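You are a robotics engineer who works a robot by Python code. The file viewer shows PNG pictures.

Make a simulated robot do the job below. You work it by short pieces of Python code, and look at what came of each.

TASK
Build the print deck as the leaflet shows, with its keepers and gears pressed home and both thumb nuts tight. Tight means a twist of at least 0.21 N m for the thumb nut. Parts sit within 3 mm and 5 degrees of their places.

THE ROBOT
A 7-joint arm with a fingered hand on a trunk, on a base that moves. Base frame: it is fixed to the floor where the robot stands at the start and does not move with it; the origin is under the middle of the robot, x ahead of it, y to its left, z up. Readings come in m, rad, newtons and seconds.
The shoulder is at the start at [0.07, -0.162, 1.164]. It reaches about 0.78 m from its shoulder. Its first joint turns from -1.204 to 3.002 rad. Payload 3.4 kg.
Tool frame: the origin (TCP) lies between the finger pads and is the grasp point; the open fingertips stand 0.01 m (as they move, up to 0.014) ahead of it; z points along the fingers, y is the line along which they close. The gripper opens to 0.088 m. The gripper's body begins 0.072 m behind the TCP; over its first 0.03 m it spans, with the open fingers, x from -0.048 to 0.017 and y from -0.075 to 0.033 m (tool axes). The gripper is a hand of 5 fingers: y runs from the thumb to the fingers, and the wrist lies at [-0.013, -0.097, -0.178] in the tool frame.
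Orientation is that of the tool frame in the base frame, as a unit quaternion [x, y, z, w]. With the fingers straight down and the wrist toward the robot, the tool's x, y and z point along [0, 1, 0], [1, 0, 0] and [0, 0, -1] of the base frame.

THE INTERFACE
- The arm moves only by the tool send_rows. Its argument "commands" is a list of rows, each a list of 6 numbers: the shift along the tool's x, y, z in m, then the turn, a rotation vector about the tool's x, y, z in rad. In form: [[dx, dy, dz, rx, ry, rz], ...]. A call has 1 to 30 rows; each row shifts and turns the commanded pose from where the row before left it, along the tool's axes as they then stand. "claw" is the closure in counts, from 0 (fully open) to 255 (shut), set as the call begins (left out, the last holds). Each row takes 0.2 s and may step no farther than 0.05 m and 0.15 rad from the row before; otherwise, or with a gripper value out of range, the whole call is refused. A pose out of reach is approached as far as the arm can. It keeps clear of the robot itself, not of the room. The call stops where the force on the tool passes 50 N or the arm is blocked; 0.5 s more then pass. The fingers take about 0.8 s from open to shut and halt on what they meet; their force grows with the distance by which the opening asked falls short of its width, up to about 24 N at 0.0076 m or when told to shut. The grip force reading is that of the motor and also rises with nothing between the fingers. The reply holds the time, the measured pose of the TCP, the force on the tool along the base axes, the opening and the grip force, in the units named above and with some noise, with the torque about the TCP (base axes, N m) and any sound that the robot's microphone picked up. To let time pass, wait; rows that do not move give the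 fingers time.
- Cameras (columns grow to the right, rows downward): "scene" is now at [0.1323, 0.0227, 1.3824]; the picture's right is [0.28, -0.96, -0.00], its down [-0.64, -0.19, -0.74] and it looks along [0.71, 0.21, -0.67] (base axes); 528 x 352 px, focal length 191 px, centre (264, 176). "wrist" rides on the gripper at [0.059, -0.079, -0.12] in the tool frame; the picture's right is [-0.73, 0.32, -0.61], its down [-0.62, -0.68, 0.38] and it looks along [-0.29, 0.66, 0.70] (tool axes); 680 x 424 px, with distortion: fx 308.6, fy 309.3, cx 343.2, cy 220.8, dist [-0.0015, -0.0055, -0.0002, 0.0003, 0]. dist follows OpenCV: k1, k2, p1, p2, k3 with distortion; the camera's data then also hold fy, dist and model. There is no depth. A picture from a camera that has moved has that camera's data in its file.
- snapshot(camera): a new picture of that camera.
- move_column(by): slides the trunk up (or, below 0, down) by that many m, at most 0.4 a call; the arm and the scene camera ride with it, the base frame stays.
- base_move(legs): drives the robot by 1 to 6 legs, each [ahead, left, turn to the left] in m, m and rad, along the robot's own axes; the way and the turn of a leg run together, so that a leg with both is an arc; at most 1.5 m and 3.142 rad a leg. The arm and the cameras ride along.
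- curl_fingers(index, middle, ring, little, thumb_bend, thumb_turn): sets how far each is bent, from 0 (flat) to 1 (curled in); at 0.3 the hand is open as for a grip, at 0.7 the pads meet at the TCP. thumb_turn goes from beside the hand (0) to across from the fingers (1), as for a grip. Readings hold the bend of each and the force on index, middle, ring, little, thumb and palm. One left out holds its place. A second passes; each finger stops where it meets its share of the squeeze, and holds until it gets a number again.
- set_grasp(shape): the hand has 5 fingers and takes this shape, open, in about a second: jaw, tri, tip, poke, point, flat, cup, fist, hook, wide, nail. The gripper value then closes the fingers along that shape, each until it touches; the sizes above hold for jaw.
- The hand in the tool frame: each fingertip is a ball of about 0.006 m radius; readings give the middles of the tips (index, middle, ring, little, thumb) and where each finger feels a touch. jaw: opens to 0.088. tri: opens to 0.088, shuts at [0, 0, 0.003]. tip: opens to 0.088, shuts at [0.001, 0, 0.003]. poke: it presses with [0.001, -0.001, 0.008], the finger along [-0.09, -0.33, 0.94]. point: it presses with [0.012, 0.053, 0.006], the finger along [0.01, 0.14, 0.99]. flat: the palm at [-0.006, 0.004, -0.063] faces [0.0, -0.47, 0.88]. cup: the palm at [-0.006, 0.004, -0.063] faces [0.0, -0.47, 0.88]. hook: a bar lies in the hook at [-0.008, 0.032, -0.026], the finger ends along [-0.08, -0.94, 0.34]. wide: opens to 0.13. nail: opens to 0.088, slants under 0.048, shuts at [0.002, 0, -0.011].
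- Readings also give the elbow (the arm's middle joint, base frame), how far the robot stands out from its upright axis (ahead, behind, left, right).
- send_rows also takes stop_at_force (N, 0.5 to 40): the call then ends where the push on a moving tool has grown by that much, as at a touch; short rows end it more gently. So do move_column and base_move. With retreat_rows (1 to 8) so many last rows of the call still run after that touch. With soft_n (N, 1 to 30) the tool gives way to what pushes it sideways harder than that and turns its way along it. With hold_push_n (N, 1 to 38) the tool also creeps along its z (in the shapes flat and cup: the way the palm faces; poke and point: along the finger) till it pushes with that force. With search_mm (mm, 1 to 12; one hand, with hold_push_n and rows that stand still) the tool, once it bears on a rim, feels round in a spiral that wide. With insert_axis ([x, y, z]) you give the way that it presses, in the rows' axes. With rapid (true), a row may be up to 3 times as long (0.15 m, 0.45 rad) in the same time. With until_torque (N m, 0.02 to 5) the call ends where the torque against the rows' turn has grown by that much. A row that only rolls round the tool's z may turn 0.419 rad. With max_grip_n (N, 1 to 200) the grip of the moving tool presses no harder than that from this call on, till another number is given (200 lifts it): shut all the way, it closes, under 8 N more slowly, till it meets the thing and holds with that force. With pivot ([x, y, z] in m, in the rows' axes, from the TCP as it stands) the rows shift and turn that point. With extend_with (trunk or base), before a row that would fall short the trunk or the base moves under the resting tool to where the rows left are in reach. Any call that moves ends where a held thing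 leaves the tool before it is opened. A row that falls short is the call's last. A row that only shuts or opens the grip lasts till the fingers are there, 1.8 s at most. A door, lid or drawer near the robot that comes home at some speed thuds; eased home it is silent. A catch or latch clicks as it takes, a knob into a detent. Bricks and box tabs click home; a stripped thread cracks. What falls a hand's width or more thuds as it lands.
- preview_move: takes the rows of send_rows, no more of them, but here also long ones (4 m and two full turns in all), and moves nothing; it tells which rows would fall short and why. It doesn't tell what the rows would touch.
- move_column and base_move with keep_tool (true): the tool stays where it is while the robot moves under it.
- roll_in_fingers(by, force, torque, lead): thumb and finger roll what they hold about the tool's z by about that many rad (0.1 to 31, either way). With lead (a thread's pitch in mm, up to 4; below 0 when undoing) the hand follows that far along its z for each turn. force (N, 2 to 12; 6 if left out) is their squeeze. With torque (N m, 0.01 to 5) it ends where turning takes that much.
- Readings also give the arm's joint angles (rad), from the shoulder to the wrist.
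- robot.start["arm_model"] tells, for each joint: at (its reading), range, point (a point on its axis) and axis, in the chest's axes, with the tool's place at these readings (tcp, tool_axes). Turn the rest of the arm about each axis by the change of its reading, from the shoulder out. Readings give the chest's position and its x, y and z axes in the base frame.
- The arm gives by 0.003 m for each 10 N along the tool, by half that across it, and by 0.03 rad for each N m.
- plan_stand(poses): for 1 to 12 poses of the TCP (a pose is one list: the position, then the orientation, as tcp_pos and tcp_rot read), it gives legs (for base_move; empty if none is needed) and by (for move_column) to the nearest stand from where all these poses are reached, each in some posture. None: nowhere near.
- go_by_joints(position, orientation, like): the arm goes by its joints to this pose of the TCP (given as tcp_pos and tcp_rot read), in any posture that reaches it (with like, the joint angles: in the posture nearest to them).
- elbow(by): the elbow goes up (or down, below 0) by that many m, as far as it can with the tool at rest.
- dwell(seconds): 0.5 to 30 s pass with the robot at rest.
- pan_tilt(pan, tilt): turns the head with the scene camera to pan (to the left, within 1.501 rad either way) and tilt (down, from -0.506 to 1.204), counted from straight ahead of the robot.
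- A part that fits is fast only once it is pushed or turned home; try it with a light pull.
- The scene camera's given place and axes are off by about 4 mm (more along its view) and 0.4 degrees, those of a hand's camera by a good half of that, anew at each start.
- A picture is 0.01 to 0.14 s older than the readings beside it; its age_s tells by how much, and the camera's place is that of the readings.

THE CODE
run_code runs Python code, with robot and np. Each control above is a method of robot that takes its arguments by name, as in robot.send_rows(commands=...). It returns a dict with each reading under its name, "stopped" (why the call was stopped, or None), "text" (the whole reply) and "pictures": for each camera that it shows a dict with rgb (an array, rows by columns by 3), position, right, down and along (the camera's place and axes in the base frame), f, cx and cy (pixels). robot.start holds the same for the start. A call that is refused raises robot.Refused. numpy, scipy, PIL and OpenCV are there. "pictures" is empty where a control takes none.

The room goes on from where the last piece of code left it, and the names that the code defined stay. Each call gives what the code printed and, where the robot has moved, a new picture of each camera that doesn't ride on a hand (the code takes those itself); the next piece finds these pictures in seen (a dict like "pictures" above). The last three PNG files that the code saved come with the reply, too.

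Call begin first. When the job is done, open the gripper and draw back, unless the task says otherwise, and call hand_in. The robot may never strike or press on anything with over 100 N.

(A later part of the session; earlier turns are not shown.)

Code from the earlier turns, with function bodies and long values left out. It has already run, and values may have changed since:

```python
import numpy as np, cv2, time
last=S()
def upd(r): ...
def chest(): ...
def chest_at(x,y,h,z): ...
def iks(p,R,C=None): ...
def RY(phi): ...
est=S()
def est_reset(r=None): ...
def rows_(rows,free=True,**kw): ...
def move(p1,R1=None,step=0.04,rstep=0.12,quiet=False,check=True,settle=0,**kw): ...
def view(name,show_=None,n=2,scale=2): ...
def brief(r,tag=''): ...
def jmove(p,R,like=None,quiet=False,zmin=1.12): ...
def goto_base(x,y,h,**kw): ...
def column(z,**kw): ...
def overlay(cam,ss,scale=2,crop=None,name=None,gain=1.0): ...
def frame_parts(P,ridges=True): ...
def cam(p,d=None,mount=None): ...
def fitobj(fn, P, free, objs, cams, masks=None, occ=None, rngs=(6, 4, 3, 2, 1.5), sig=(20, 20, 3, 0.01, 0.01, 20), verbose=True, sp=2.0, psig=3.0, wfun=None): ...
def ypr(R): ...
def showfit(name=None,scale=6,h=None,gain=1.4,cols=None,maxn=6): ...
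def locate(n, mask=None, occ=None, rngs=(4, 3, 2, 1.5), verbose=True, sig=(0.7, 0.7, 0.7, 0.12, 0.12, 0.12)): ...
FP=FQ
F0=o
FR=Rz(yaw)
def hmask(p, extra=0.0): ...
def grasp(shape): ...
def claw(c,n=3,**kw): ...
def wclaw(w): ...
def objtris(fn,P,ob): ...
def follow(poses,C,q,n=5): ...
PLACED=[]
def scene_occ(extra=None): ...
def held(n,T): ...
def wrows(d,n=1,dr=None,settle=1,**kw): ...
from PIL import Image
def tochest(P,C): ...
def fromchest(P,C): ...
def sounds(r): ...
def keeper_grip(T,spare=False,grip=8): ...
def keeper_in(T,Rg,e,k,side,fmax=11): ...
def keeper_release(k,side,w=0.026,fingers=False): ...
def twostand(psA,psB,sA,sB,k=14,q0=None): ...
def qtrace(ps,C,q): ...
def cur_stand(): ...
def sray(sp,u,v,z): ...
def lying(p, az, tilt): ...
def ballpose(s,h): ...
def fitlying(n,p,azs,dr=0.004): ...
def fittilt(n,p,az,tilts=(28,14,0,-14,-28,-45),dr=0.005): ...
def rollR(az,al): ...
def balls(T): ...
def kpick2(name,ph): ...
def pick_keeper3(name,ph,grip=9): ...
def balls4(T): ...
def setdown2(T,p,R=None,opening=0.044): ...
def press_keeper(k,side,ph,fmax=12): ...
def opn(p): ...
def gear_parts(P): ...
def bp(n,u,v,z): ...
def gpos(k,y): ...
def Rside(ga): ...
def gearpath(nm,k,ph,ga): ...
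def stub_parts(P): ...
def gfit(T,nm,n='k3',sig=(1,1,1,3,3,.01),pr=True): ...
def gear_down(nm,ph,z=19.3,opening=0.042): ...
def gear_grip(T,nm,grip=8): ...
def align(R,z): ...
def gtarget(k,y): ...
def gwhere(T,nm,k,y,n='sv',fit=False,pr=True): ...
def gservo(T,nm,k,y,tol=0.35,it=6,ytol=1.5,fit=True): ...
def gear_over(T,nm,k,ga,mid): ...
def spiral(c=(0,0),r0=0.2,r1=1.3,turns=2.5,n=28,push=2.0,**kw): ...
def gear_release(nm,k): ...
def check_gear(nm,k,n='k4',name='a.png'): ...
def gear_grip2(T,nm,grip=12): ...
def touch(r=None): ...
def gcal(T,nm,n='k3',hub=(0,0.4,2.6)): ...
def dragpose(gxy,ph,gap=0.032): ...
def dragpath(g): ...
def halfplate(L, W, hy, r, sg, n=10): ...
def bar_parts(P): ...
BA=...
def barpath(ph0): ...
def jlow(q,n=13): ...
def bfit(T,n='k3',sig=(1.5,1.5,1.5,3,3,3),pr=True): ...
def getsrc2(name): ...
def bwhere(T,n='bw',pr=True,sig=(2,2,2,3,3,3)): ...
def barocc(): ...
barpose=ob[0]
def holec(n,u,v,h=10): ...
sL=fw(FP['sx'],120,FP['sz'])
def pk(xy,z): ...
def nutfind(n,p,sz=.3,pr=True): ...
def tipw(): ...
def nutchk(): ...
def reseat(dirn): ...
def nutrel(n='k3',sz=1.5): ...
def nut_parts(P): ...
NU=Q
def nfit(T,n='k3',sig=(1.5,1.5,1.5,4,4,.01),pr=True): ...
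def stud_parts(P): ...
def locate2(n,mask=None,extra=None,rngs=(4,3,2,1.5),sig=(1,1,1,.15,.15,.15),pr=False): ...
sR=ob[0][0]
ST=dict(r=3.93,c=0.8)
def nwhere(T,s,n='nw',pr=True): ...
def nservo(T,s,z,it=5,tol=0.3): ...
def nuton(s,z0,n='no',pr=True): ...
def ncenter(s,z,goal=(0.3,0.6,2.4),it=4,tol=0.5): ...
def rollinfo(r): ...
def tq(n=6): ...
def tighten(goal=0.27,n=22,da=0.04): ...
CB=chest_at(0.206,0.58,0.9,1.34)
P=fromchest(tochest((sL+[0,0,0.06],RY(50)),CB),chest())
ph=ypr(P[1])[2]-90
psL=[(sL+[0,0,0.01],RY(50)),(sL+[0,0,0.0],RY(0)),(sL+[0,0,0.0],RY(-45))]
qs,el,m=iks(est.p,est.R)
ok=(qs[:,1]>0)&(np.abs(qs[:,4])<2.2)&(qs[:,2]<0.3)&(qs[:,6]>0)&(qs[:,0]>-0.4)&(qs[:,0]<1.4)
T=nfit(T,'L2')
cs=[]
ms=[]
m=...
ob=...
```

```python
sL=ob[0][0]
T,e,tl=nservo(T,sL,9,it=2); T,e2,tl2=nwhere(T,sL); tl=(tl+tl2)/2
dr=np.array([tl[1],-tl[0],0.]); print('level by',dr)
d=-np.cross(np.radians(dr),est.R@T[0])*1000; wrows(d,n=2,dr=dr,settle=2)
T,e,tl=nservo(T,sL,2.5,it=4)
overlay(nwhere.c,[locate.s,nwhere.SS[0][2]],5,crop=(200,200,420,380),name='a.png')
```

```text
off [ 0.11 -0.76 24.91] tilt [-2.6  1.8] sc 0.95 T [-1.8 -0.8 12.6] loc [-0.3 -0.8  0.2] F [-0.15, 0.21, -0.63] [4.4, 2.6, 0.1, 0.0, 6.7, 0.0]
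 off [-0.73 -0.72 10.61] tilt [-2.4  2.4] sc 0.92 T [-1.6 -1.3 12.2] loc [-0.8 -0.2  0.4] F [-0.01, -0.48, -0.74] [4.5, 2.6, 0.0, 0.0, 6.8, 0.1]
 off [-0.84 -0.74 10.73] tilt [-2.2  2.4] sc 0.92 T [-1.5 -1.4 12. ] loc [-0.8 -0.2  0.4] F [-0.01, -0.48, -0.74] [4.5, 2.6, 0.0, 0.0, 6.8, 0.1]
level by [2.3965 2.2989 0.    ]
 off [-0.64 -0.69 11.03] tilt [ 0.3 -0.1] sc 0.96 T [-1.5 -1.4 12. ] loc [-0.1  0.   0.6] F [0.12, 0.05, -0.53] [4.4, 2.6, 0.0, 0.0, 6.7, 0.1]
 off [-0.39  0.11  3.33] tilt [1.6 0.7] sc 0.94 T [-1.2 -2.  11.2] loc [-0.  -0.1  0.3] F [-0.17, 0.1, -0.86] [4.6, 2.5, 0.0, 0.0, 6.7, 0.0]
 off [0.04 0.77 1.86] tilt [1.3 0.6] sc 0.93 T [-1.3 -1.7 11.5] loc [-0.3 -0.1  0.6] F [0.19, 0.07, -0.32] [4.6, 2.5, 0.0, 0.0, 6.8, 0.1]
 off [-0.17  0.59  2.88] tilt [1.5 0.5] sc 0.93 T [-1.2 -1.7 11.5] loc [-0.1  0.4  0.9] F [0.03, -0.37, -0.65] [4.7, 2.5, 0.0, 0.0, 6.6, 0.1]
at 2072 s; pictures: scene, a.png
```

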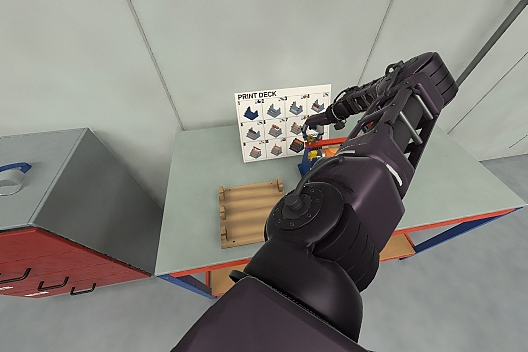

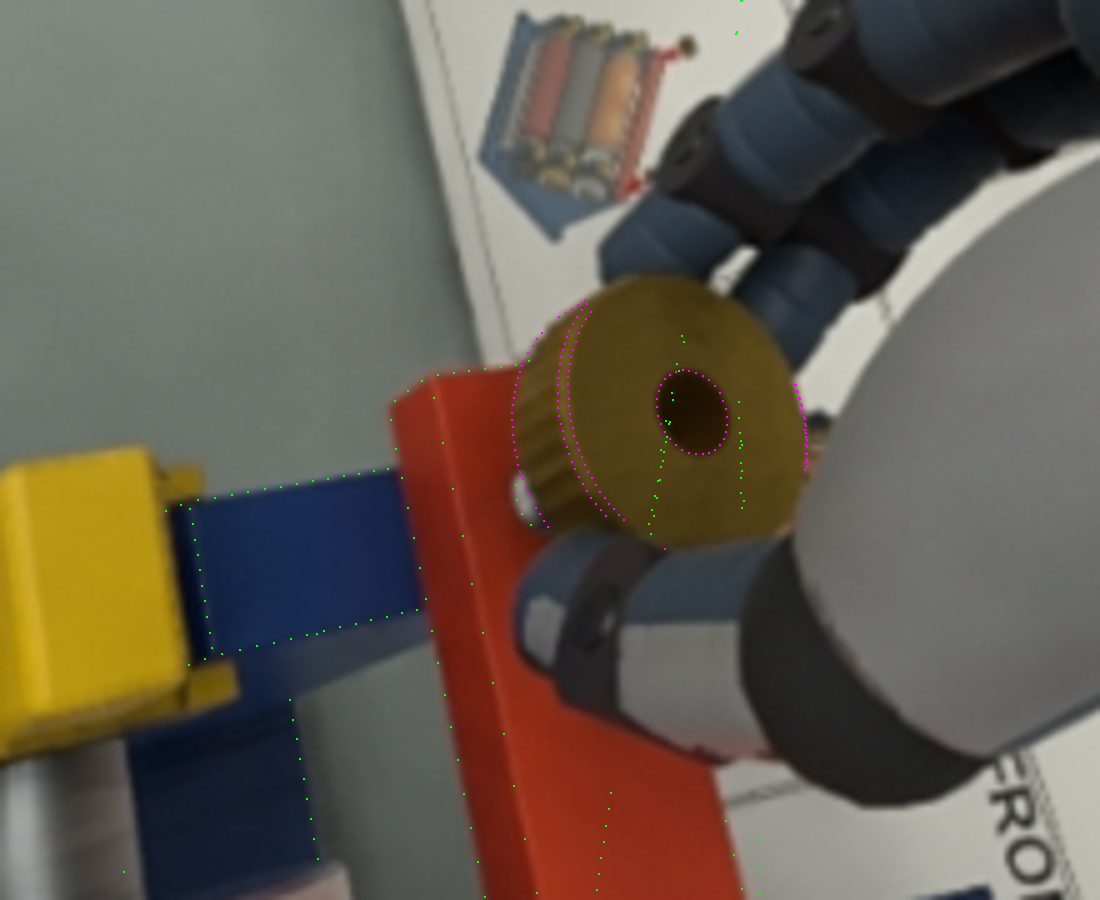

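```python
for i in range(11):
    wrows(np.r_[-0.6*e[:2],-1.0],n=1,settle=3); T,e,tl=nwhere(T,sL); sounds(last.r)
    if last.r['mean force'][2]>1.2: break
```

```text
off [ 0.11 -0.06  1.42] tilt [1.3 0.4] sc 0.93 T [-1.3 -1.5 11.6] loc [-0.2  0.3  0.6] F [-0.08, -0.02, -0.4] [4.6, 2.5, 0.1, 0.0, 6.7, 0.0]
 off [-0.31 -0.34  0.88] tilt [1.5 0.5] sc 0.9 T [-1.1 -1.9 11.2] loc [-0.7 -0.3  0.4] F [-0.26, 0.15, -0.43] [4.6, 2.4, 0.1, 0.0, 6.6, 0.0]
 off [-0.44 -0.8   0.32] tilt [1.6 0.4] sc 0.93 T [-1.  -2.  10.9] loc [-0.4 -0.2  0.4] F [-0.11, -0.08, -0.14] [4.6, 2.6, 0.0, 0.0, 6.7, 0.0]
 off [ 0.05 -0.48 -0.58] tilt [1.1 0.7] sc 0.91 T [-1.6 -2.1 10.8] loc [-0.4  0.1  0.4] F [-0.1, -0.45, -0.64] [4.2, 2.6, 0.0, 0.1, 6.4, 0.1]
 off [ 0.17  0.31 -1.87] tilt [0.9 0.5] sc 0.9 T [-1.5 -2.  10.9] loc [-0.6  0.3  0.3] F [0.08, -0.52, -0.48] [4.3, 2.4, 0.1, 0.0, 6.6, 0.0]
 off [-0.52 -0.19 -3.38] tilt [1.3 0.5] sc 0.9 T [-1.3 -2.3 10.9] loc [-0.4 -0.2  0.4] F [-0.35, 0.09, -0.54] [4.4, 1.9, 0.1, 0.0, 6.5, 0.0]
 off [-0.85  0.09 -3.78] tilt [ 2.9 -0.5] sc 0.96 T [-0.8 -2.4 11.1] loc [-0.5 -0.2  0.9] F [-0.05, -0.51, -0.39] [4.5, 1.6, 0.0, 0.1, 6.4, 0.1]
 off [-0.63 -0.24 -5.09] tilt [-0.4 -0.2] sc 0.87 T [-1.  -2.6 11.2] loc [-0.6 -0.   0.4] F [-2.6, -0.48, -1.36] [4.0, 1.4, 0.0, 0.0, 6.8, 0.1]
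 off [-0.34 -0.05 -5.57] tilt [-0.5 -0.5] sc 0.91 T [-1.2 -2.4 11.3] loc [-0.8 -0.   0.8] F [-2.69, -1.18, 0.13] [4.0, 1.3, 0.0, 0.0, 7.2, 0.0]
 off [ 0.71  0.23 -7.38] tilt [-0.3  0. ] sc 0.89 T [-1.2 -2.6 10.9] loc [-0.1  0.3 -0.6] F [-2.51, -0.98, 2.04] [4.1, 1.4, 0.1, 0.1, 7.3, 0.0]
at 2081 s; pictures: scene
```

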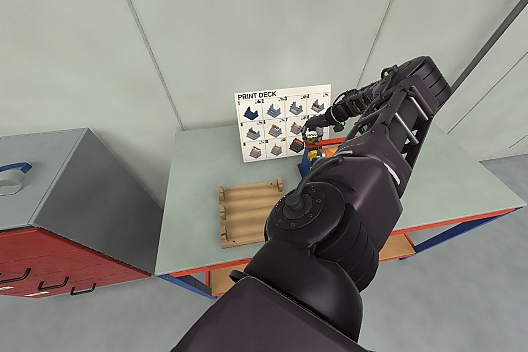

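```python
wrows([-1.0,-0.4,0],n=1,settle=3); print(last.r['mean force'])
axl=est.R.T@np.array([0,0,-1.]); pv=(T[0]+T[1]@np.array([0,0,0.0097])); print(axl,pv)
rows=[list(np.r_[0,0,0,axl*0.087])]*9
for k in range(2):
    r=rows_(rows+[[0]*6]*2,hold_push_n=2.5,pivot=[float(a) for a in pv]); est_reset(r); brief(r); T,e,tl=nwhere(T,sL)
    F=np.array(r['mean force']); wrows([F[0]*0.3,F[1]*0.3,0],n=1,settle=2); print(last.r['mean force'],last.r['joint angles'])
view('k3','a.png')
```

```text
[-1.88, 0.65, 1.59]
[-0.0566 -0.0041  0.9984] [-0.0006 -0.0026  0.0012]
 t=2084.1 p=[0.8339, 0.3397, 1.0388] F=[-2.3, 0.2, 1.5] T=[-0.02, 0.0, -0.01] w=0.0214 ff=[3.9, 1.8, 0.0, 0.0, 7.6, 0.1] stop=None
   > mean force: [-2.31, 0.63, 1.41]
   > touch: [[0.0058, 0.0112, 0.0034], [-0.0057, 0.0116, 0.0037], -, -, [-0.0002, -0.0172, 0.0025]]
 off [-0.51 -0.16 -5.64] tilt [-0.2 -0.3] sc 0.93 T [-0.7 -2.9 10. ] loc [ 0.5 -0.3 -0.8] F [-2.31, 0.63, 1.41] [3.9, 1.8, 0.0, 0.0, 7.6, 0.1]
[-0.74, 0.48, 1.64] [0.646, 1.965, -1.688, 1.55, 0.323, -0.01, 1.92]
 t=2087.2 p=[0.8346, 0.3378, 1.0381] F=[-2.1, 0.3, 1.9] T=[0.02, 0.01, 0.02] w=0.0218 ff=[4.1, 2.6, 0.0, 0.0, 7.9, 0.0] stop=None
   > mean force: [-1.06, 0.47, 1.74]
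   > touch: [[0.0059, 0.0104, 0.0031], [-0.0055, 0.0119, 0.0035], -, -, [0.0, -0.0172, 0.0036]]
 off [-0.57 -0.29 -6.06] tilt [ 0.4 -0.2] sc 0.91 T [-1.2 -2.2 10.2] loc [-0.3 -0.7 -0.6] F [-1.06, 0.47, 1.74] [4.1, 2.6, 0.0, 0.0, 7.9, 0.0]
[-2.32, 0.59, 1.25] [0.456, 1.922, -1.407, 1.693, 0.843, -0.675, 2.133]
at 2088 s; pictures: scene, a.png
```

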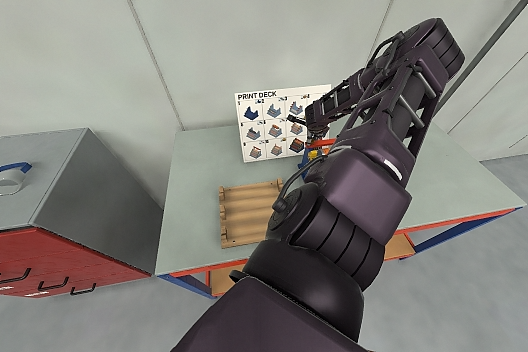

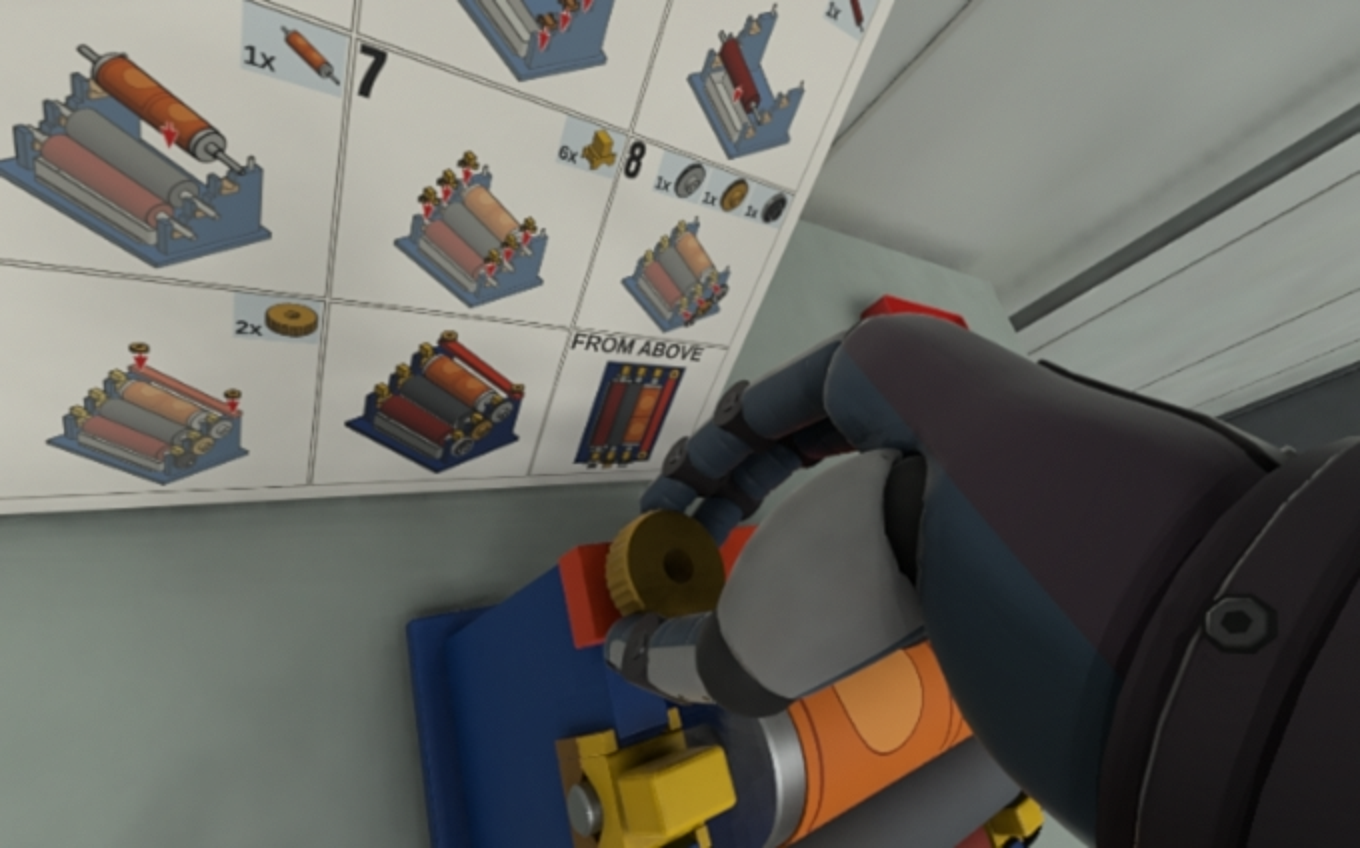

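```python
wrows([-0.6,0,0.5],n=1,settle=1)
r=claw(wclaw(0.044),n=4,max_grip_n=200); brief(r)
wrows([0,0,32],n=4,settle=1)
move(sL+[0,0,0.04],RY(28),rstep=0.1,settle=1)
r=grasp('tip'); r=claw(wclaw(0.042),n=5)
z,t=ncenter(sL,-6,it=5)
r=upd(robot.roll_in_fingers(by=12.5,force=6,torque=0.1,lead=1.6)); est_reset(r); rollinfo(r); z,t=nuton(sL,z-3); view('k3','a.png')
```

```text
t=2090.2 p=[0.8343, 0.3377, 1.0376] F=[-0.9, 0.5, -0.5] T=[0.02, -0.02, 0.0] w=0.044 ff=[0.0, 0.0, 0.0, 0.0, 0.1, 0.1] stop=None
   > mean force: [0.02, -0.18, 0.33]
 t=2094.3 p=[0.8309, 0.3395, 1.0722] F=[-0.1, -1.5, -0.1] T=[0.0, -0.03, -0.01] w=0.0441 ff=[0.0, 0.0, 0.0, 0.1, 0.0, 0.0] stop=None
   err mm [-1.3  0.7 -1.2] deg [-0.26  0.02  0.15] q [0.508, 2.019, -1.6, 1.471, 0.387, 0.321, 1.553]
 nut z -6.44 disc in tool [-0.5  1.3 35.2] sc 0.84 loc [-0.1 -0.1 -0.7] F [-0.4, 0.0, -0.7]
 nut z -6.61 disc in tool [-0.3  0.   9.4] sc 0.88 loc [0.2 0.5 0.1] F [-0.1, -0.3, -0.1]
 nut z -6.59 disc in tool [-0.1  0.5  1.7] sc 0.89 loc [-0.4  0.2 -0.5] F [0.2, -0.3, -0.6]
 nut z -6.51 disc in tool [0.8 0.4 2.9] sc 0.88 loc [0.1 0.1 0.1] F [0.6, -0.3, 0.0]
 nut z -6.52 disc in tool [0.8 0.6 2.4] sc 0.88 loc [ 0.2 -0.1 -0.1] F [0.5, -0.2, 0.7]
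['tcp_pos: [0.8315, 0.3377, 1.035]', 'contact_force: [0.2, -0.5, 0.2]', 'mean force: [0.33, 0.05, 0.5]', 'torque: [0.01, 0.0, 0.01]', 'gripper_width: 0.0295', 'fingers rolled: 12.531', 'strokes: 19']
 nut z -10.04 disc in tool [0.8 0.4 2.5] sc 0.86 loc [0.7 0.3 0.3] F [0.2, -0.5, 0.2]
at 2141 s; pictures: scene, a.png
```

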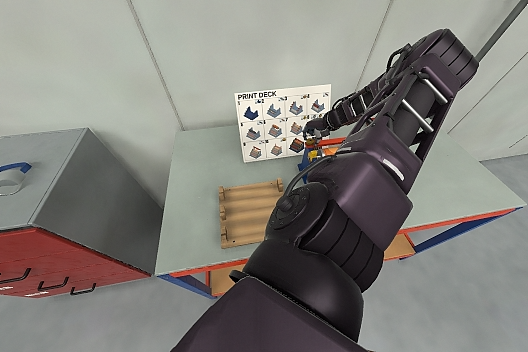

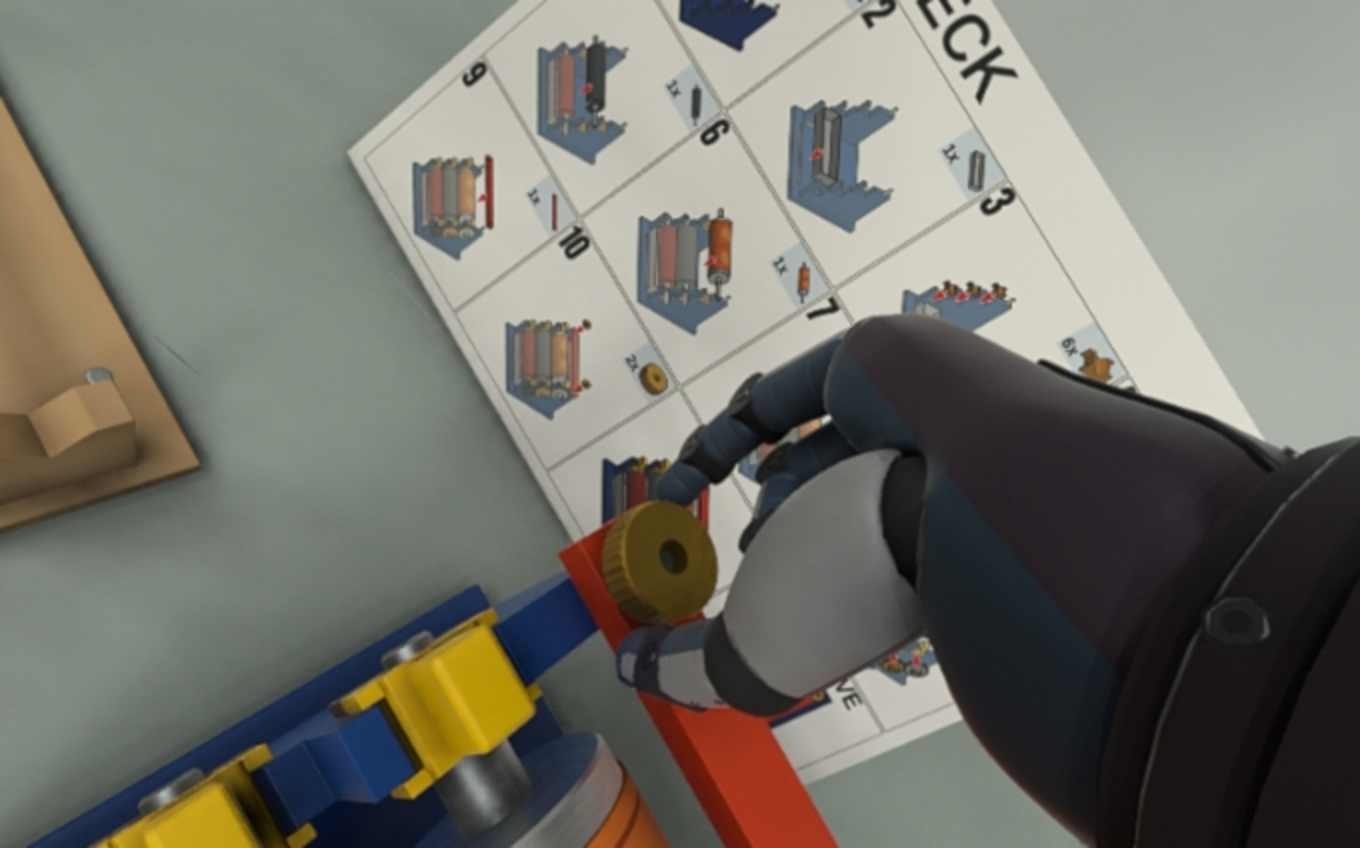

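```python
r=upd(robot.roll_in_fingers(by=8.0,force=6,torque=0.1,lead=1.6)); est_reset(r); rollinfo(r); z,t=nuton(sL,z-1); view('k3','a.png')
```

```text
['tcp_pos: [0.8333, 0.3359, 1.0355]', 'contact_force: [-0.4, -0.7, 1.0]', 'mean force: [-0.22, -0.43, -0.22]', 'torque: [0.03, -0.01, -0.03]', 'gripper_width: 0.0329', 'fingers rolled: 7.295', 'strokes: 12', 'stopped: the twist at the wrist rose to the torque asked for']
 nut z -10.94 disc in tool [ 2.  -1.9  2.2] sc 0.88 loc [ 0.3 -0.  -0.2] F [-0.4, -0.7, 1.0]
at 2181 s; pictures: scene, a.png
```

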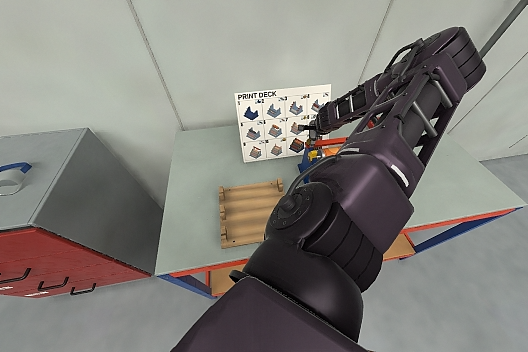

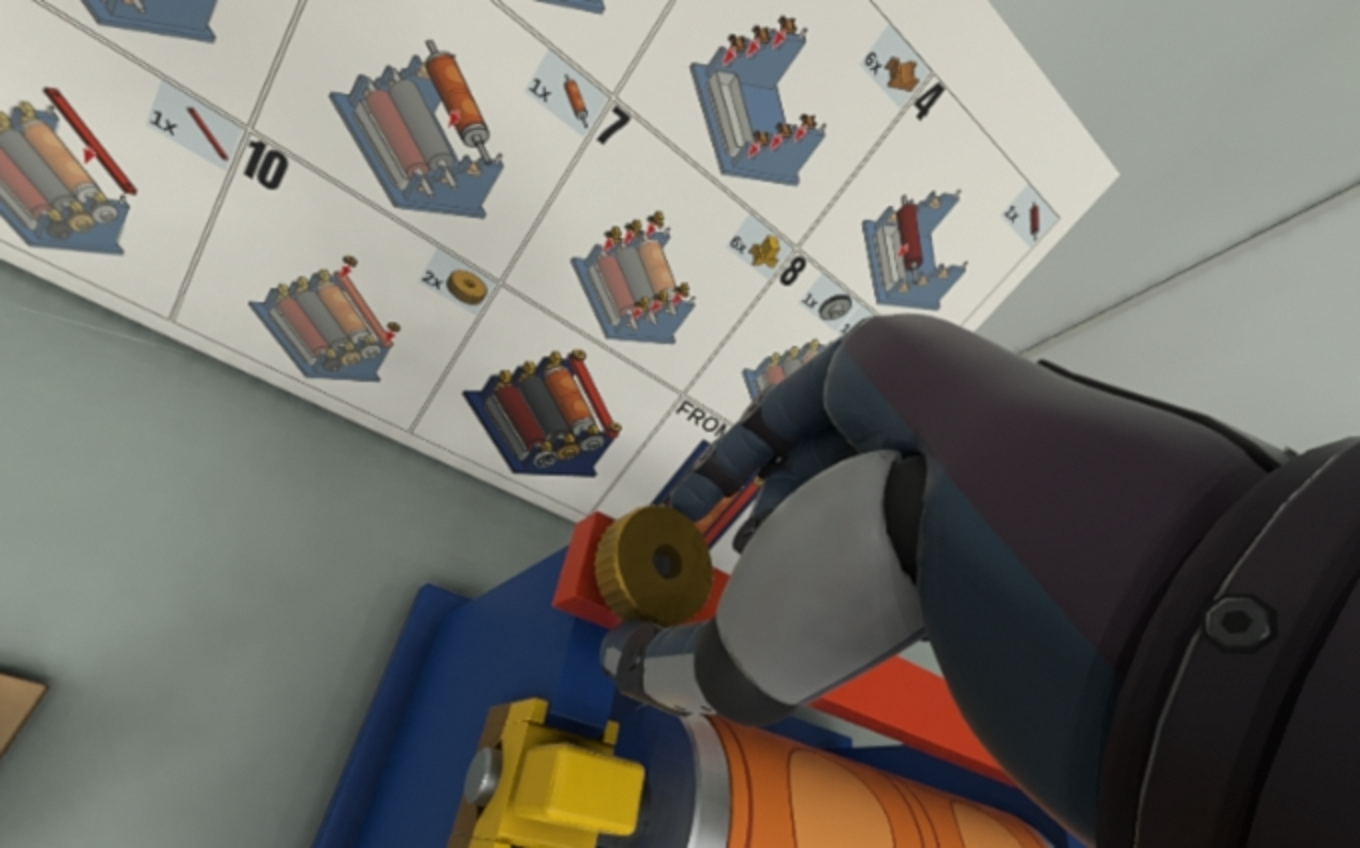

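```python
r=claw(wclaw(0.044),n=3); wrows([0,0,34],n=4,settle=1)
move(sL+[0,0,0.036],RY(38),rstep=0.1,settle=1,quiet=True)
r=grasp('tri'); r=claw(wclaw(0.042),n=5)
z,t=ncenter(sL,-11,goal=(0.4,0.6,2.3),it=5)
print(tq(10))
r=claw(255,n=6,max_grip_n=7); brief(r); r=claw(255,n=5,max_grip_n=16); brief(r)
t=tighten(goal=0.25,n=12)
```

```text
nut z -10.77 disc in tool [-0.7 -1.2 36.8] sc 0.79 loc [-0.1  0.2  0.4] F [-0.9, 1.1, -0.5]
 nut z -11.08 disc in tool [0.4 0.7 8.1] sc 0.85 loc [-0.1  0.8 -0. ] F [-0.2, -0.9, -0.7]
 nut z -11.28 disc in tool [0.4 0.8 2.5] sc 0.83 loc [-0.4  0.2 -0.1] F [-0.5, 0.3, 0.0]
(array([ 0.002,  0.001, -0.005]), array([ 0.02,  0.24, -0.27]))
 t=2195.4 p=[0.8314, 0.3386, 1.0337] F=[0.6, 1.3, -0.1] T=[0.04, -0.01, 0.03] w=0.0221 ff=[4.3, 3.5, 0.0, 0.0, 6.5, 0.1] stop=None
   > mean force: [0.45, 0.45, -0.04]
   > touch: [[0.0061, 0.0149, 0.0036], [-0.004, 0.0134, 0.0035], -, -, [-0.0002, -0.0145, 0.0029]]
 t=2196.5 p=[0.8311, 0.3386, 1.0337] F=[-0.2, 1.1, 0.5] T=[0.0, 0.05, 0.01] w=0.021 ff=[7.5, 6.7, 0.0, 0.0, 14.6, 0.0] stop=None
   > mean force: [0.15, 0.64, 0.04]
   > touch: [[0.0071, 0.0141, 0.0033], [-0.0073, 0.0132, 0.003], -, -, [0.0, -0.0146, 0.0022]]
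0 phi 36.0 tq [ 0.01  -0.018  0.064] F [-0.8  2.4  0.2] [8.1, 7.1, 0.0, 0.0, 14.2, 0.0] [[6.9, 16.5, 3.0], [-7.8, 16.1, 2.4], [-0.3, -18.1, 1.8]] []
1 phi 33.7 tq [-0.02  -0.008  0.1  ] F [-0.4  1.8  0.2] [8.0, 6.9, 0.1, 0.0, 14.8, 0.1] [[6.9, 16.5, 3.0], [-7.8, 16.0, 2.5], [-1.0, -17.6, 1.5]] []
2 phi 31.3 tq [ 0.012 -0.018  0.14 ] F [-1.3  0.3 -0.3] [9.7, 9.0, 0.0, 0.0, 16.3, 0.1] [[7.9, 16.1, 2.9], [-6.0, 16.3, 2.8], [0.2, -18.9, 1.7]] []
3 phi 29.2 tq [-0.008  0.014  0.164] F [-0.7  0.3  0.4] [9.9, 8.6, 0.0, 0.0, 15.8, 0.1] [[7.9, 16.1, 2.9], [-6.0, 16.3, 2.8], [0.9, -18.7, 2.1]] []
4 phi 26.9 tq [0.014 0.01  0.174] F [-0.6  2.4 -0.3] [9.6, 7.0, 0.1, 0.0, 15.1, 0.1] [[7.0, 17.1, 2.4], [-6.8, 15.1, 2.6], [2.0, -19.0, 1.9]] []
5 phi 24.7 tq [0.008 0.01  0.19 ] F [ 0.   2.4 -0.1] [9.8, 7.7, 0.0, 0.0, 15.1, 0.0] [[7.0, 17.1, 2.4], [-7.6, 16.2, 2.9], [-0.1, -18.9, 2.2]] []
6 phi 22.4 tq [ 0.004 -0.006  0.194] F [-0.5  3.2 -0.4] [9.9, 7.6, 0.0, 0.0, 14.9, 0.0] [[7.0, 17.1, 2.4], [-7.6, 16.2, 2.9], [-0.1, -18.9, 2.2]] []
7 phi 20.5 tq [0.008 0.012 0.194] F [-0.7  3.3  0. ] [9.9, 7.6, 0.0, 0.1, 15.0, 0.0] [[7.0, 17.1, 2.4], [-7.6, 16.2, 2.9], [-0.1, -18.9, 2.2]] []
8 phi 17.7 tq [0.004 0.024 0.218] F [-0.7  3.2 -1.1] [9.9, 7.4, 0.0, 0.1, 15.1, 0.1] [[7.0, 17.1, 2.4], [-7.6, 16.2, 2.9], [-0.1, -18.9, 2.2]] []
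9 phi 15.7 tq [0.028 0.018 0.228] F [-0.8  3.6 -0. ] [9.9, 7.5, 0.0, 0.0, 15.2, 0.1] [[7.0, 17.1, 2.4], [-7.6, 16.2, 2.9], [-0.1, -18.9, 2.2]] []
10 phi 13.4 tq [0.014 0.    0.202] F [-1.  -1.5 -0.3] [8.1, 6.8, 0.0, 0.0, 15.6, 0.0] [[8.9, 16.3, 4.3], [-7.6, 16.2, 2.9], [0.2, -18.9, 2.1]] []
11 phi 11.0 tq [ 0.018 -0.02   0.24 ] F [-0.8 -1.5 -0.1] [11.3, 7.3, 0.0, 0.0, 16.5, 0.0] [[7.0, 16.7, 4.6], [-8.6, 15.3, 3.5], [0.2, -18.9, 2.1]] []
at 2226 s; pictures: scene
```

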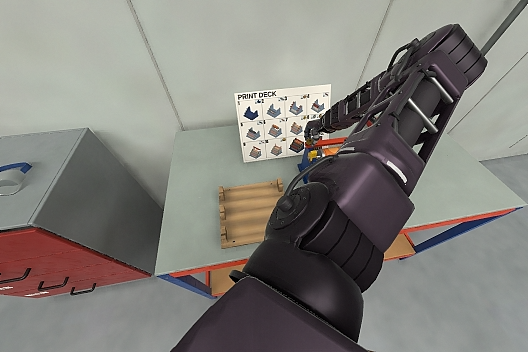

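```python
t=tighten(goal=0.28,n=5); print(tq(12))
```

```text
0 phi 8.9 tq [ 0.01  -0.028  0.256] F [-0.9 -0.2 -0.7] [11.8, 6.8, 0.1, 0.1, 16.4, 0.1] [[7.0, 16.7, 4.6], [-8.6, 15.3, 3.5], [0.5, -18.1, 1.8]] []
1 phi 6.3 tq [ 0.028 -0.048  0.246] F [-1.3  0.3 -0.2] [11.6, 6.6, 0.0, 0.0, 16.2, 0.0] [[7.0, 16.7, 4.6], [-8.6, 15.3, 3.5], [0.6, -18.9, 2.9]] []
2 phi 4.0 tq [ 0.022 -0.03   0.186] F [-0.5 -1.3  0.4] [10.0, 5.4, 0.1, 0.0, 16.7, 0.1] [[7.0, 16.7, 4.6], [-8.0, 15.6, 4.1], [0.6, -18.9, 2.9]] []
3 phi 1.8 tq [ 0.016 -0.034  0.214] F [-1.7 -1.6 -0.2] [10.0, 5.1, 0.0, 0.1, 17.3, 0.1] [[7.0, 16.7, 4.6], [-8.0, 15.6, 4.1], [-1.1, -19.6, 1.8]] []
4 phi -0.2 tq [ 0.012 -0.042  0.224] F [-1.  -2.1 -0.3] [10.3, 5.6, 0.1, 0.0, 17.5, 0.0] [[7.0, 16.7, 4.6], [-6.4, 15.7, 2.7], [-1.1, -19.6, 1.8]] []
(array([ 0.0142, -0.0292,  0.2525]), array([-0.925, -2.675, -0.125]))
at 2241 s; pictures: scene
```

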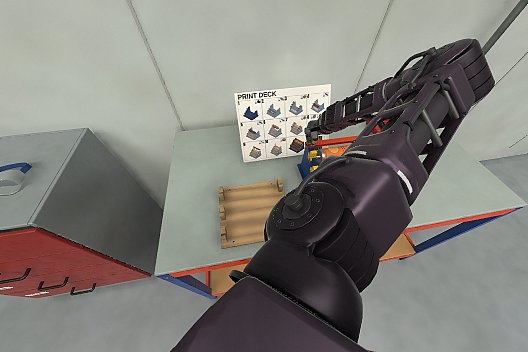

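```python
r=claw(wclaw(0.044),n=4,max_grip_n=200); brief(r); print(tq(8))
wrows([0,0,12],n=2,settle=1)
move(sL+[0,0,0.014],RY(32),rstep=0.1,settle=2,quiet=True)
z,t=ncenter(sL,-11,goal=(0.4,0.6,2.9),it=5)
r=claw(255,n=6,max_grip_n=7); r=claw(255,n=5,max_grip_n=21); brief(r)
t=tighten(goal=0.275,n=11)
```

```text
t=2242.8 p=[0.8319, 0.3379, 1.0356] F=[0.0, -0.3, 0.2] T=[0.01, -0.01, 0.01] w=0.0446 ff=[0.0, 0.0, 0.1, 0.0, 0.0, 0.0] stop=None
   > mean force: [0.01, -0.83, -0.6]
(array([-0.005 ,  0.0037,  0.0013]), array([ 0.1125, -0.1375, -0.0375]))
 nut z -10.93 disc in tool [-0.1 -0.5 14.6] sc 0.84 loc [ 0.5  0.1 -0.4] F [-0.2, -0.2, -0.2]
 nut z -11.28 disc in tool [0.3 0.6 3.4] sc 0.82 loc [ 0.2  0.4 -0.3] F [-0.2, 0.0, 0.0]
 t=2253.5 p=[0.8303, 0.3386, 1.0351] F=[0.1, 0.8, -0.2] T=[0.03, 0.0, 0.1] w=0.0202 ff=[11.6, 10.0, 0.1, 0.0, 19.8, 0.0] stop=None
   > mean force: [0.68, 1.21, 0.0]
   > touch: [[0.005, 0.014, 0.0031], [-0.0068, 0.013, 0.0026], -, -, [0.0006, -0.0148, 0.0021]]
0 phi 29.9 tq [ 0.036 -0.032  0.126] F [-0.5  2.9  0. ] [12.2, 9.6, 0.0, 0.0, 19.5, 0.1] [[7.2, 17.9, 3.4], [-8.4, 16.3, 3.0], [-0.1, -17.2, 2.0]] []
1 phi 27.5 tq [ 0.018 -0.02   0.092] F [-0.   2.8 -0.4] [12.1, 8.4, 0.0, 0.0, 19.0, 0.1] [[8.3, 16.1, 2.5], [-9.1, 14.7, 3.6], [-0.4, -17.4, 3.1]] []
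2 phi 25.2 tq [ 0.04  -0.016  0.128] F [0.3 2.3 0.2] [12.8, 8.1, 0.1, 0.0, 20.2, 0.0] [[7.7, 17.2, 4.1], [-9.1, 14.7, 3.6], [0.7, -19.5, 1.2]] []
3 phi 22.8 tq [ 0.032 -0.038  0.188] F [1.3 2.6 0.1] [12.9, 10.1, 0.0, 0.0, 20.3, 0.0] [[6.5, 15.8, 3.8], [-7.5, 15.3, 3.2], [-1.1, -19.2, 1.7]] []
4 phi 20.5 tq [ 0.02  -0.026  0.188] F [ 2.1 -0.2  0. ] [12.7, 10.8, 0.0, 0.2, 20.7, 0.0] [[6.5, 15.8, 3.8], [-6.1, 14.3, 4.4], [-0.3, -19.1, 1.9]] []
5 phi 18.6 tq [ 0.008 -0.048  0.244] F [ 2.3 -0.5 -0.4] [12.9, 10.2, 0.1, 0.0, 21.2, 0.0] [[6.5, 15.8, 3.8], [-6.1, 14.3, 4.4], [-0.3, -19.1, 1.9]] []
6 phi 15.8 tq [ 0.026 -0.018  0.268] F [ 2.7 -0.7 -0.1] [13.6, 8.0, 0.1, 0.0, 20.5, 0.0] [[6.5, 15.8, 3.8], [-7.9, 13.2, 2.6], [0.5, -19.0, 0.9]] []
7 phi 13.8 tq [-0.012 -0.022  0.264] F [ 2.7 -1.8  0. ] [13.5, 8.6, 0.0, 0.1, 20.5, 0.1] [[6.5, 15.8, 3.8], [-6.6, 14.9, 3.4], [-0.7, -18.9, 2.2]] []
8 phi 11.9 tq [ 0.016 -0.042  0.274] F [ 1.6 -2.  -0.1] [13.3, 8.7, 0.1, 0.1, 21.0, 0.1] [[6.5, 15.8, 3.8], [-6.6, 14.9, 3.4], [-0.7, -18.9, 2.2]] []
9 phi 9.2 tq [ 0.006 -0.036  0.292] F [ 1.8 -2.1  0.5] [13.3, 7.9, 0.0, 0.0, 21.0, 0.0] [[6.5, 15.8, 3.8], [-7.3, 14.6, 4.3], [-1.3, -19.4, 2.2]] []
at 2277 s; pictures: scene
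```

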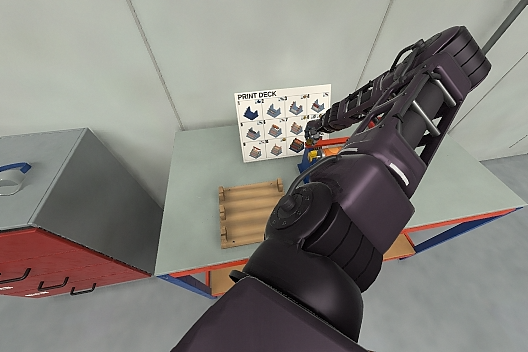

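```python
print(tq(10))
r=claw(wclaw(0.044),n=4,max_grip_n=200); brief(r); print(tq(8))
wrows([0,0,45],n=4,settle=2); z,t=nuton(sL,-11); print(locate.d)
PLACED.append((nut_parts,NU,(sL+[0,0,-0.011],np.eye(3))))
for a in PLACED: print(a[0].__name__,(FR.T@(a[2][0]-F0)*1000).round(1))
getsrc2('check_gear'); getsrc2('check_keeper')
```

```text
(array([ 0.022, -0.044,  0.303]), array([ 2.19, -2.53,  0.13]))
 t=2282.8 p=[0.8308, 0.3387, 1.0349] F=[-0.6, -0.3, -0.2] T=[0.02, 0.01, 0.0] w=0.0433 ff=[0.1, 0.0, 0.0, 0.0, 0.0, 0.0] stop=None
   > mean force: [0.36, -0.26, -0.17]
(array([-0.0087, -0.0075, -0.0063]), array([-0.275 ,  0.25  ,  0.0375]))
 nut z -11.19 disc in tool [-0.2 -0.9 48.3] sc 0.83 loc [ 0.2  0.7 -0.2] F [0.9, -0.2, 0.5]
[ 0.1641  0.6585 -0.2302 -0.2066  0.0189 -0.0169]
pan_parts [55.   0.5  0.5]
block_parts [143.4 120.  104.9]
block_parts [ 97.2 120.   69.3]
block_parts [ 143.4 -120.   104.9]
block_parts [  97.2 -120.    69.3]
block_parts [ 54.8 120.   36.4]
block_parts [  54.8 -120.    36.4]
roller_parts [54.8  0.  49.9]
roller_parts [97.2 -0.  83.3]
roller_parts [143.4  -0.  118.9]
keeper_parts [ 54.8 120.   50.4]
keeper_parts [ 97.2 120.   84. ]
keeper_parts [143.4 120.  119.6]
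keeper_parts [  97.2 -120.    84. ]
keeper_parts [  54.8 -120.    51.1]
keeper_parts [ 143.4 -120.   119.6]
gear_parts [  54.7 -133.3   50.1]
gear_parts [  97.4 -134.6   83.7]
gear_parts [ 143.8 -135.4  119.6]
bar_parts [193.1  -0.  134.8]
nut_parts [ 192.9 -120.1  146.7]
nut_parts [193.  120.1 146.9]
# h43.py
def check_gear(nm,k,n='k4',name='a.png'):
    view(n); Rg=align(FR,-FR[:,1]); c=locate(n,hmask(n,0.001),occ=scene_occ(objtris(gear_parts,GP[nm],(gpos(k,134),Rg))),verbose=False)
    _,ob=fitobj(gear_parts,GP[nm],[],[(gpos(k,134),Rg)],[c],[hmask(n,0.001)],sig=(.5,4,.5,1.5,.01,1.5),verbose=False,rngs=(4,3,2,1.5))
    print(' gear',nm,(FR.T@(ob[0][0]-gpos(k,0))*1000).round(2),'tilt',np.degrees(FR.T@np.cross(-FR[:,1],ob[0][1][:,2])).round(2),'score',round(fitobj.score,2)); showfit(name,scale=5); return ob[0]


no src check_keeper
at 2287 s; pictures: scene
```

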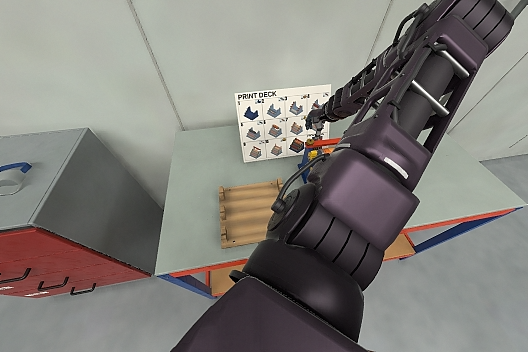

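```python
move([0.80,0.30,1.11],RY(10),rstep=0.12,quiet=True)
goto_base(0.12,0.45,0.7)
print(last.r['joint angles'])
move([0.70,0.14,1.10],RY(5),settle=3); view('F1','a.png')
move([0.76,0.08,1.10],RY(45),settle=3); view('F2','b.png')
```

```text
base [0.1178, 0.4437, 0.711] [0.6515, 0.0526, 1.1081] None
[0.346, 2.197, -1.623, 1.67, 1.1, 0.23, 1.159]
 t=2291.3 p=[0.701, 0.1411, 1.1005] F=[0.3, -0.4, 0.1] T=[-0.04, -0.03, 0.03] w=0.0433 ff=[0.0, 0.0, 0.0, 0.1, 0.1, 0.0] stop=None
   > mean force: [0.41, -0.01, -0.04]
   err mm [1.  1.1 0.5] deg [ 0.16  0.01 -0.22] q [0.281, 2.124, -1.325, 1.742, 1.084, 0.01, 1.147]
 t=2293.4 p=[0.7628, 0.0793, 1.0986] F=[1.1, 0.4, -0.2] T=[-0.01, 0.0, 0.02] w=0.0433 ff=[0.1, 0.1, 0.0, 0.0, 0.0, 0.0] stop=None
   > mean force: [0.13, -0.07, 0.39]
   err mm [ 2.8 -0.7 -1.4] deg [0.24 0.27 0.18] q [-0.496, 1.747, -0.791, 0.609, 0.412, 1.131, 1.435]
at 2293 s; pictures: scene, a.png, b.png
```

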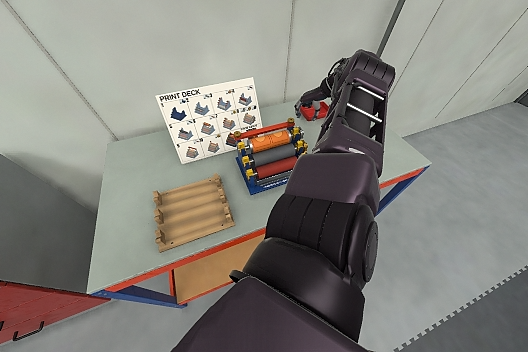

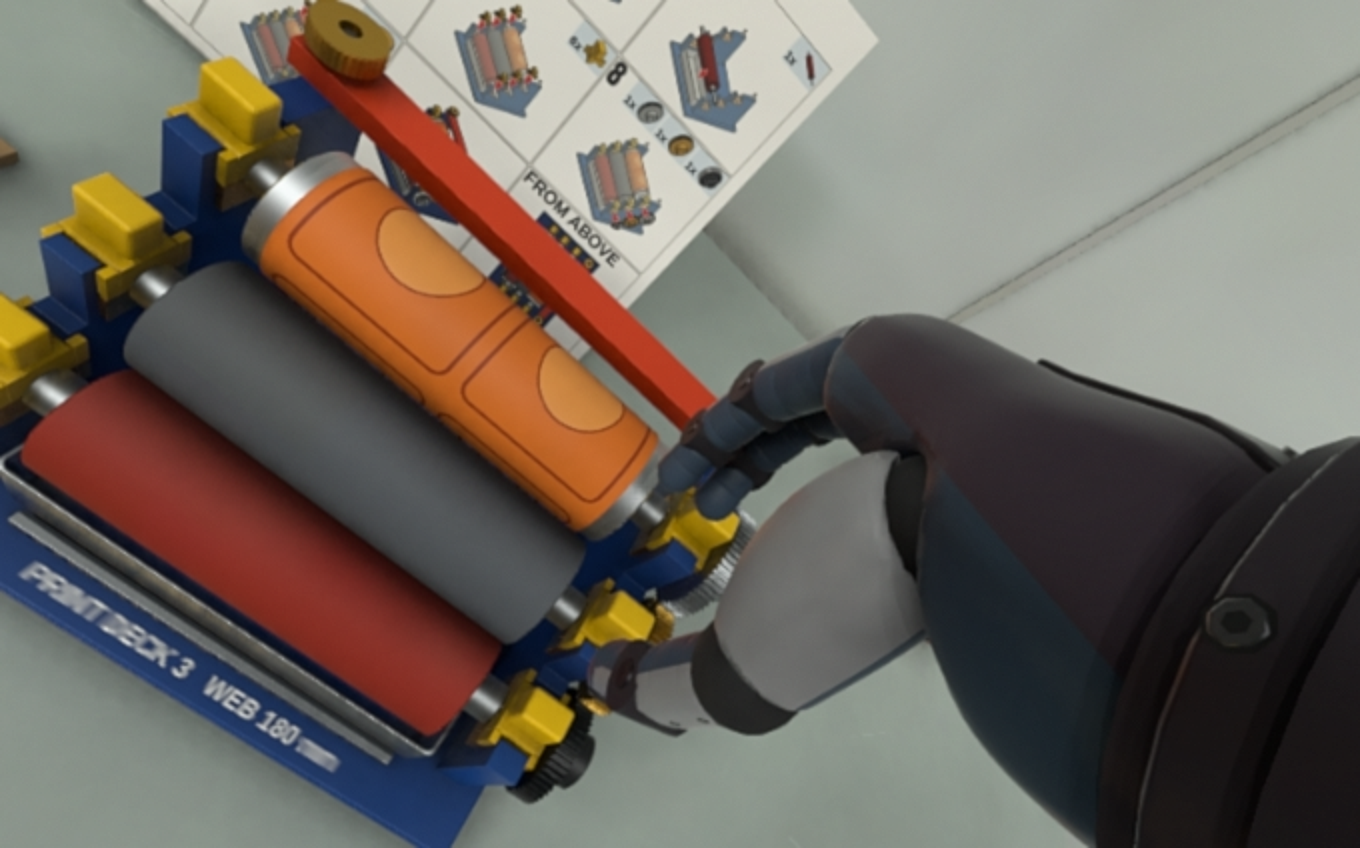

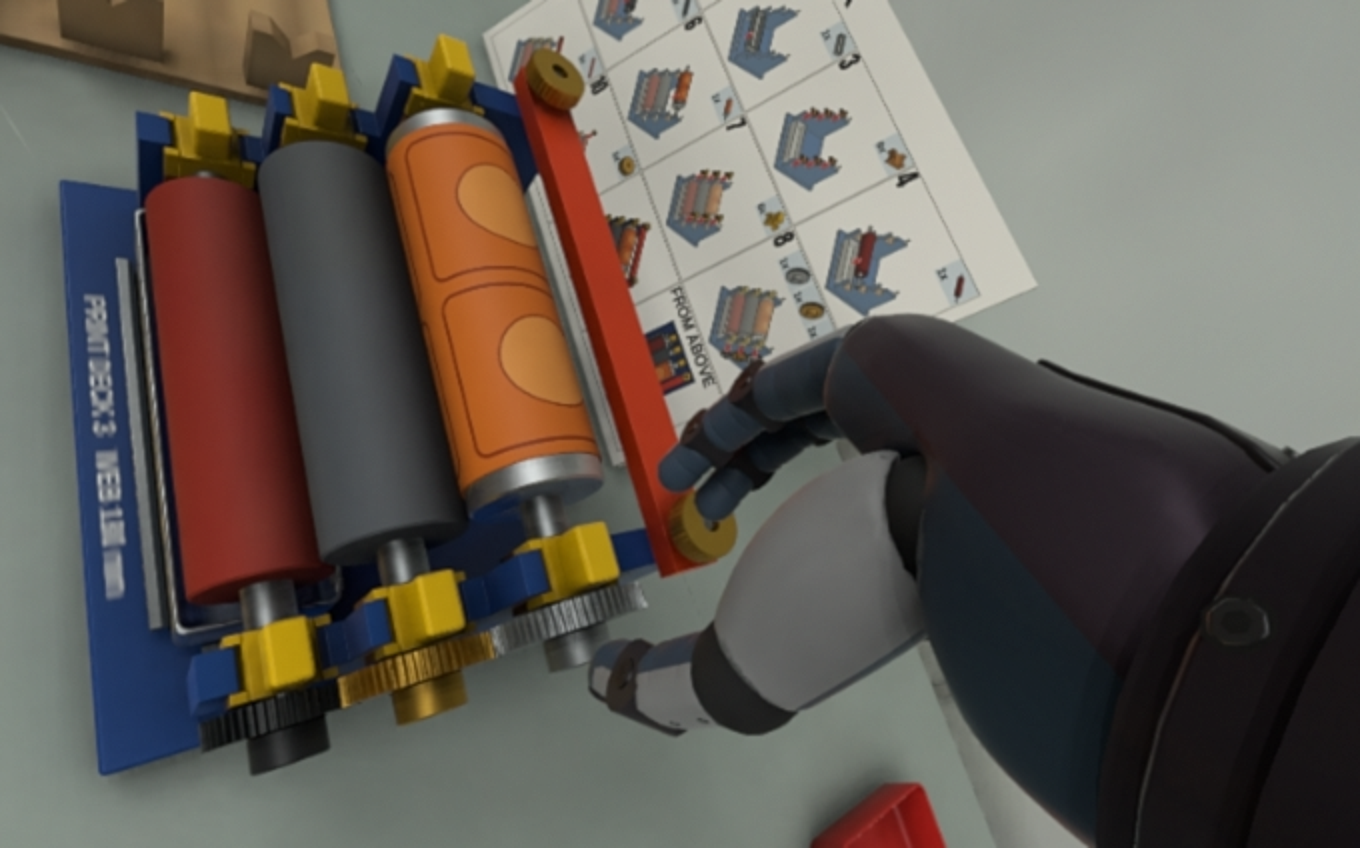

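```python
names=['F1','F2','R1','L1']
cs=[];ms=[]
for n in names:
    m=hmask(n,0.002); ms.append(m)
    if n[0]=='F': cs.append(locate(n,m,occ=scene_occ(),sig=(1.5,1.5,1.5,.2,.2,.2)))
    else: cs.append(cam(n))
ftr=objtris(frame_parts,FP,(F0,FR))
for i,a in enumerate(PLACED):
    if a[0].__name__=='block_parts': continue
    occ=np.concatenate([ftr]+[objtris(*b) for j,b in enumerate(PLACED) if j!=i])
    use=[0,1] if a[0].__name__=='nut_parts' else [0,1,2,3]
    try:
        _,ob=fitobj(a[0],a[1],[],[a[2]],[cs[k] for k in use],[ms[k] for k in use],occ=occ,sig=(1.5,2.5,1.5,1,1,1),rngs=(4,3,2,1.5),verbose=False,sp=3)
        print(a[0].__name__[:-6],(FR.T@(ob[0][0]-F0)*1000).round(1),'d',fitobj.x.round(1),'sc',round(fitobj.score,2))
    except Exception as ex: print(a[0].__name__,'ERR',ex)
```

```text
locate F1 [-0.47 -0.12 -0.15  0.   -0.18 -0.01] n 495 med 0.24
 locate F2 [-0.43 -0.38 -0.36  0.12 -0.06  0.04] n 550 med 0.17
pan [54.1  0.5  1.3] d [-0.9 -0.   0.8 -0.6  0.3 -0.3] sc 0.81
roller [54.5  0.3 49.7] d [-0.3  0.3 -0.2  0.2 -0.  -0. ] sc 0.87
roller [96.9  0.3 82.7] d [-0.3  0.3 -0.6  0.4 -0.7 -0. ] sc 0.81
roller [143.8   0.4 118. ] d [ 0.4  0.5 -0.9 -0.4 -0.1 -0.2] sc 0.79
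keeper [ 54.6 119.8  52. ] d [-0.2 -0.2  1.7 -0.3 -0.1  0.2] sc 0.78
keeper [ 97.3 119.9  84.7] d [ 0.  -0.1  0.7 -0.2 -0.3  0. ] sc 0.79
keeper [143.5 119.9 120.3] d [ 0.1 -0.1  0.7 -0.3 -0.2 -0.2] sc 0.82
keeper [  97.2 -119.9   83.9] d [-0.   0.1 -0.2  0.3 -0.3 -0.3] sc 0.71
keeper [  54.4 -119.9   52. ] d [-0.4  0.1  0.9  0.1 -0.4 -0.3] sc 0.45
keeper [ 143.6 -119.9  119. ] d [ 0.2  0.1 -0.6  0.1  0.2 -0.3] sc 0.74
gear [  54.5 -134.3   50. ] d [-0.2 -1.  -0.1 -1.9  0.   0.3] sc 0.54
gear [  97.1 -134.8   81.4] d [-0.3 -0.2 -2.3 -1.7 -0.  -0. ] sc 0.45
gear [ 143.3 -134.2  118.8] d [-0.5  1.2 -0.8 -0.5 -0.2  0.4] sc 0.52
bar [193.2  -0.  134.4] d [ 0.1  0.  -0.4 -0.  -0.2  0. ] sc 0.96
nut [ 192.3 -120.   146.3] d [-0.6  0.1 -0.3 -0.1 -0.1 -0. ] sc 0.72
nut [192.4 120.2 146.9] d [-0.7  0.1  0.1 -0.  -0.1  0. ] sc 0.82
at 2293 s; pictures: none, as the robot has not moved
```

```python
move([0.66,-0.02,1.13],RY(20),rstep=0.12,quiet=True)
r=grasp('jaw'); r=claw(0,n=4)
move([0.55,-0.08,1.15],RY(0),rstep=0.12,quiet=True)
goto_base(0.06,0.25,0.5)
r=upd(robot.pan_tilt(pan=-0.55,tilt=0.62)); r=upd(robot.dwell(seconds=2)); brief(r)
s=robot.snapshot(camera='scene')['pictures']['scene']['rgb']; Image.fromarray(s).resize((1584,1056),Image.BICUBIC).save('a.png')
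```

```text
base [0.0633, 0.2478, 0.498] [0.3742, -0.3506, 1.1516] None
 t=2304.0 p=[0.3745, -0.3504, 1.1517] F=[-0.3, -0.1, 0.2] T=[0.0, 0.0, 0.02] w=0.0824 ff=[0.0, 0.0, 0.0, 0.0, 0.0, 0.0] stop=None
   > mean force: [-0.03, 0.04, 0.01]
at 2304 s; pictures: scene, a.png
```

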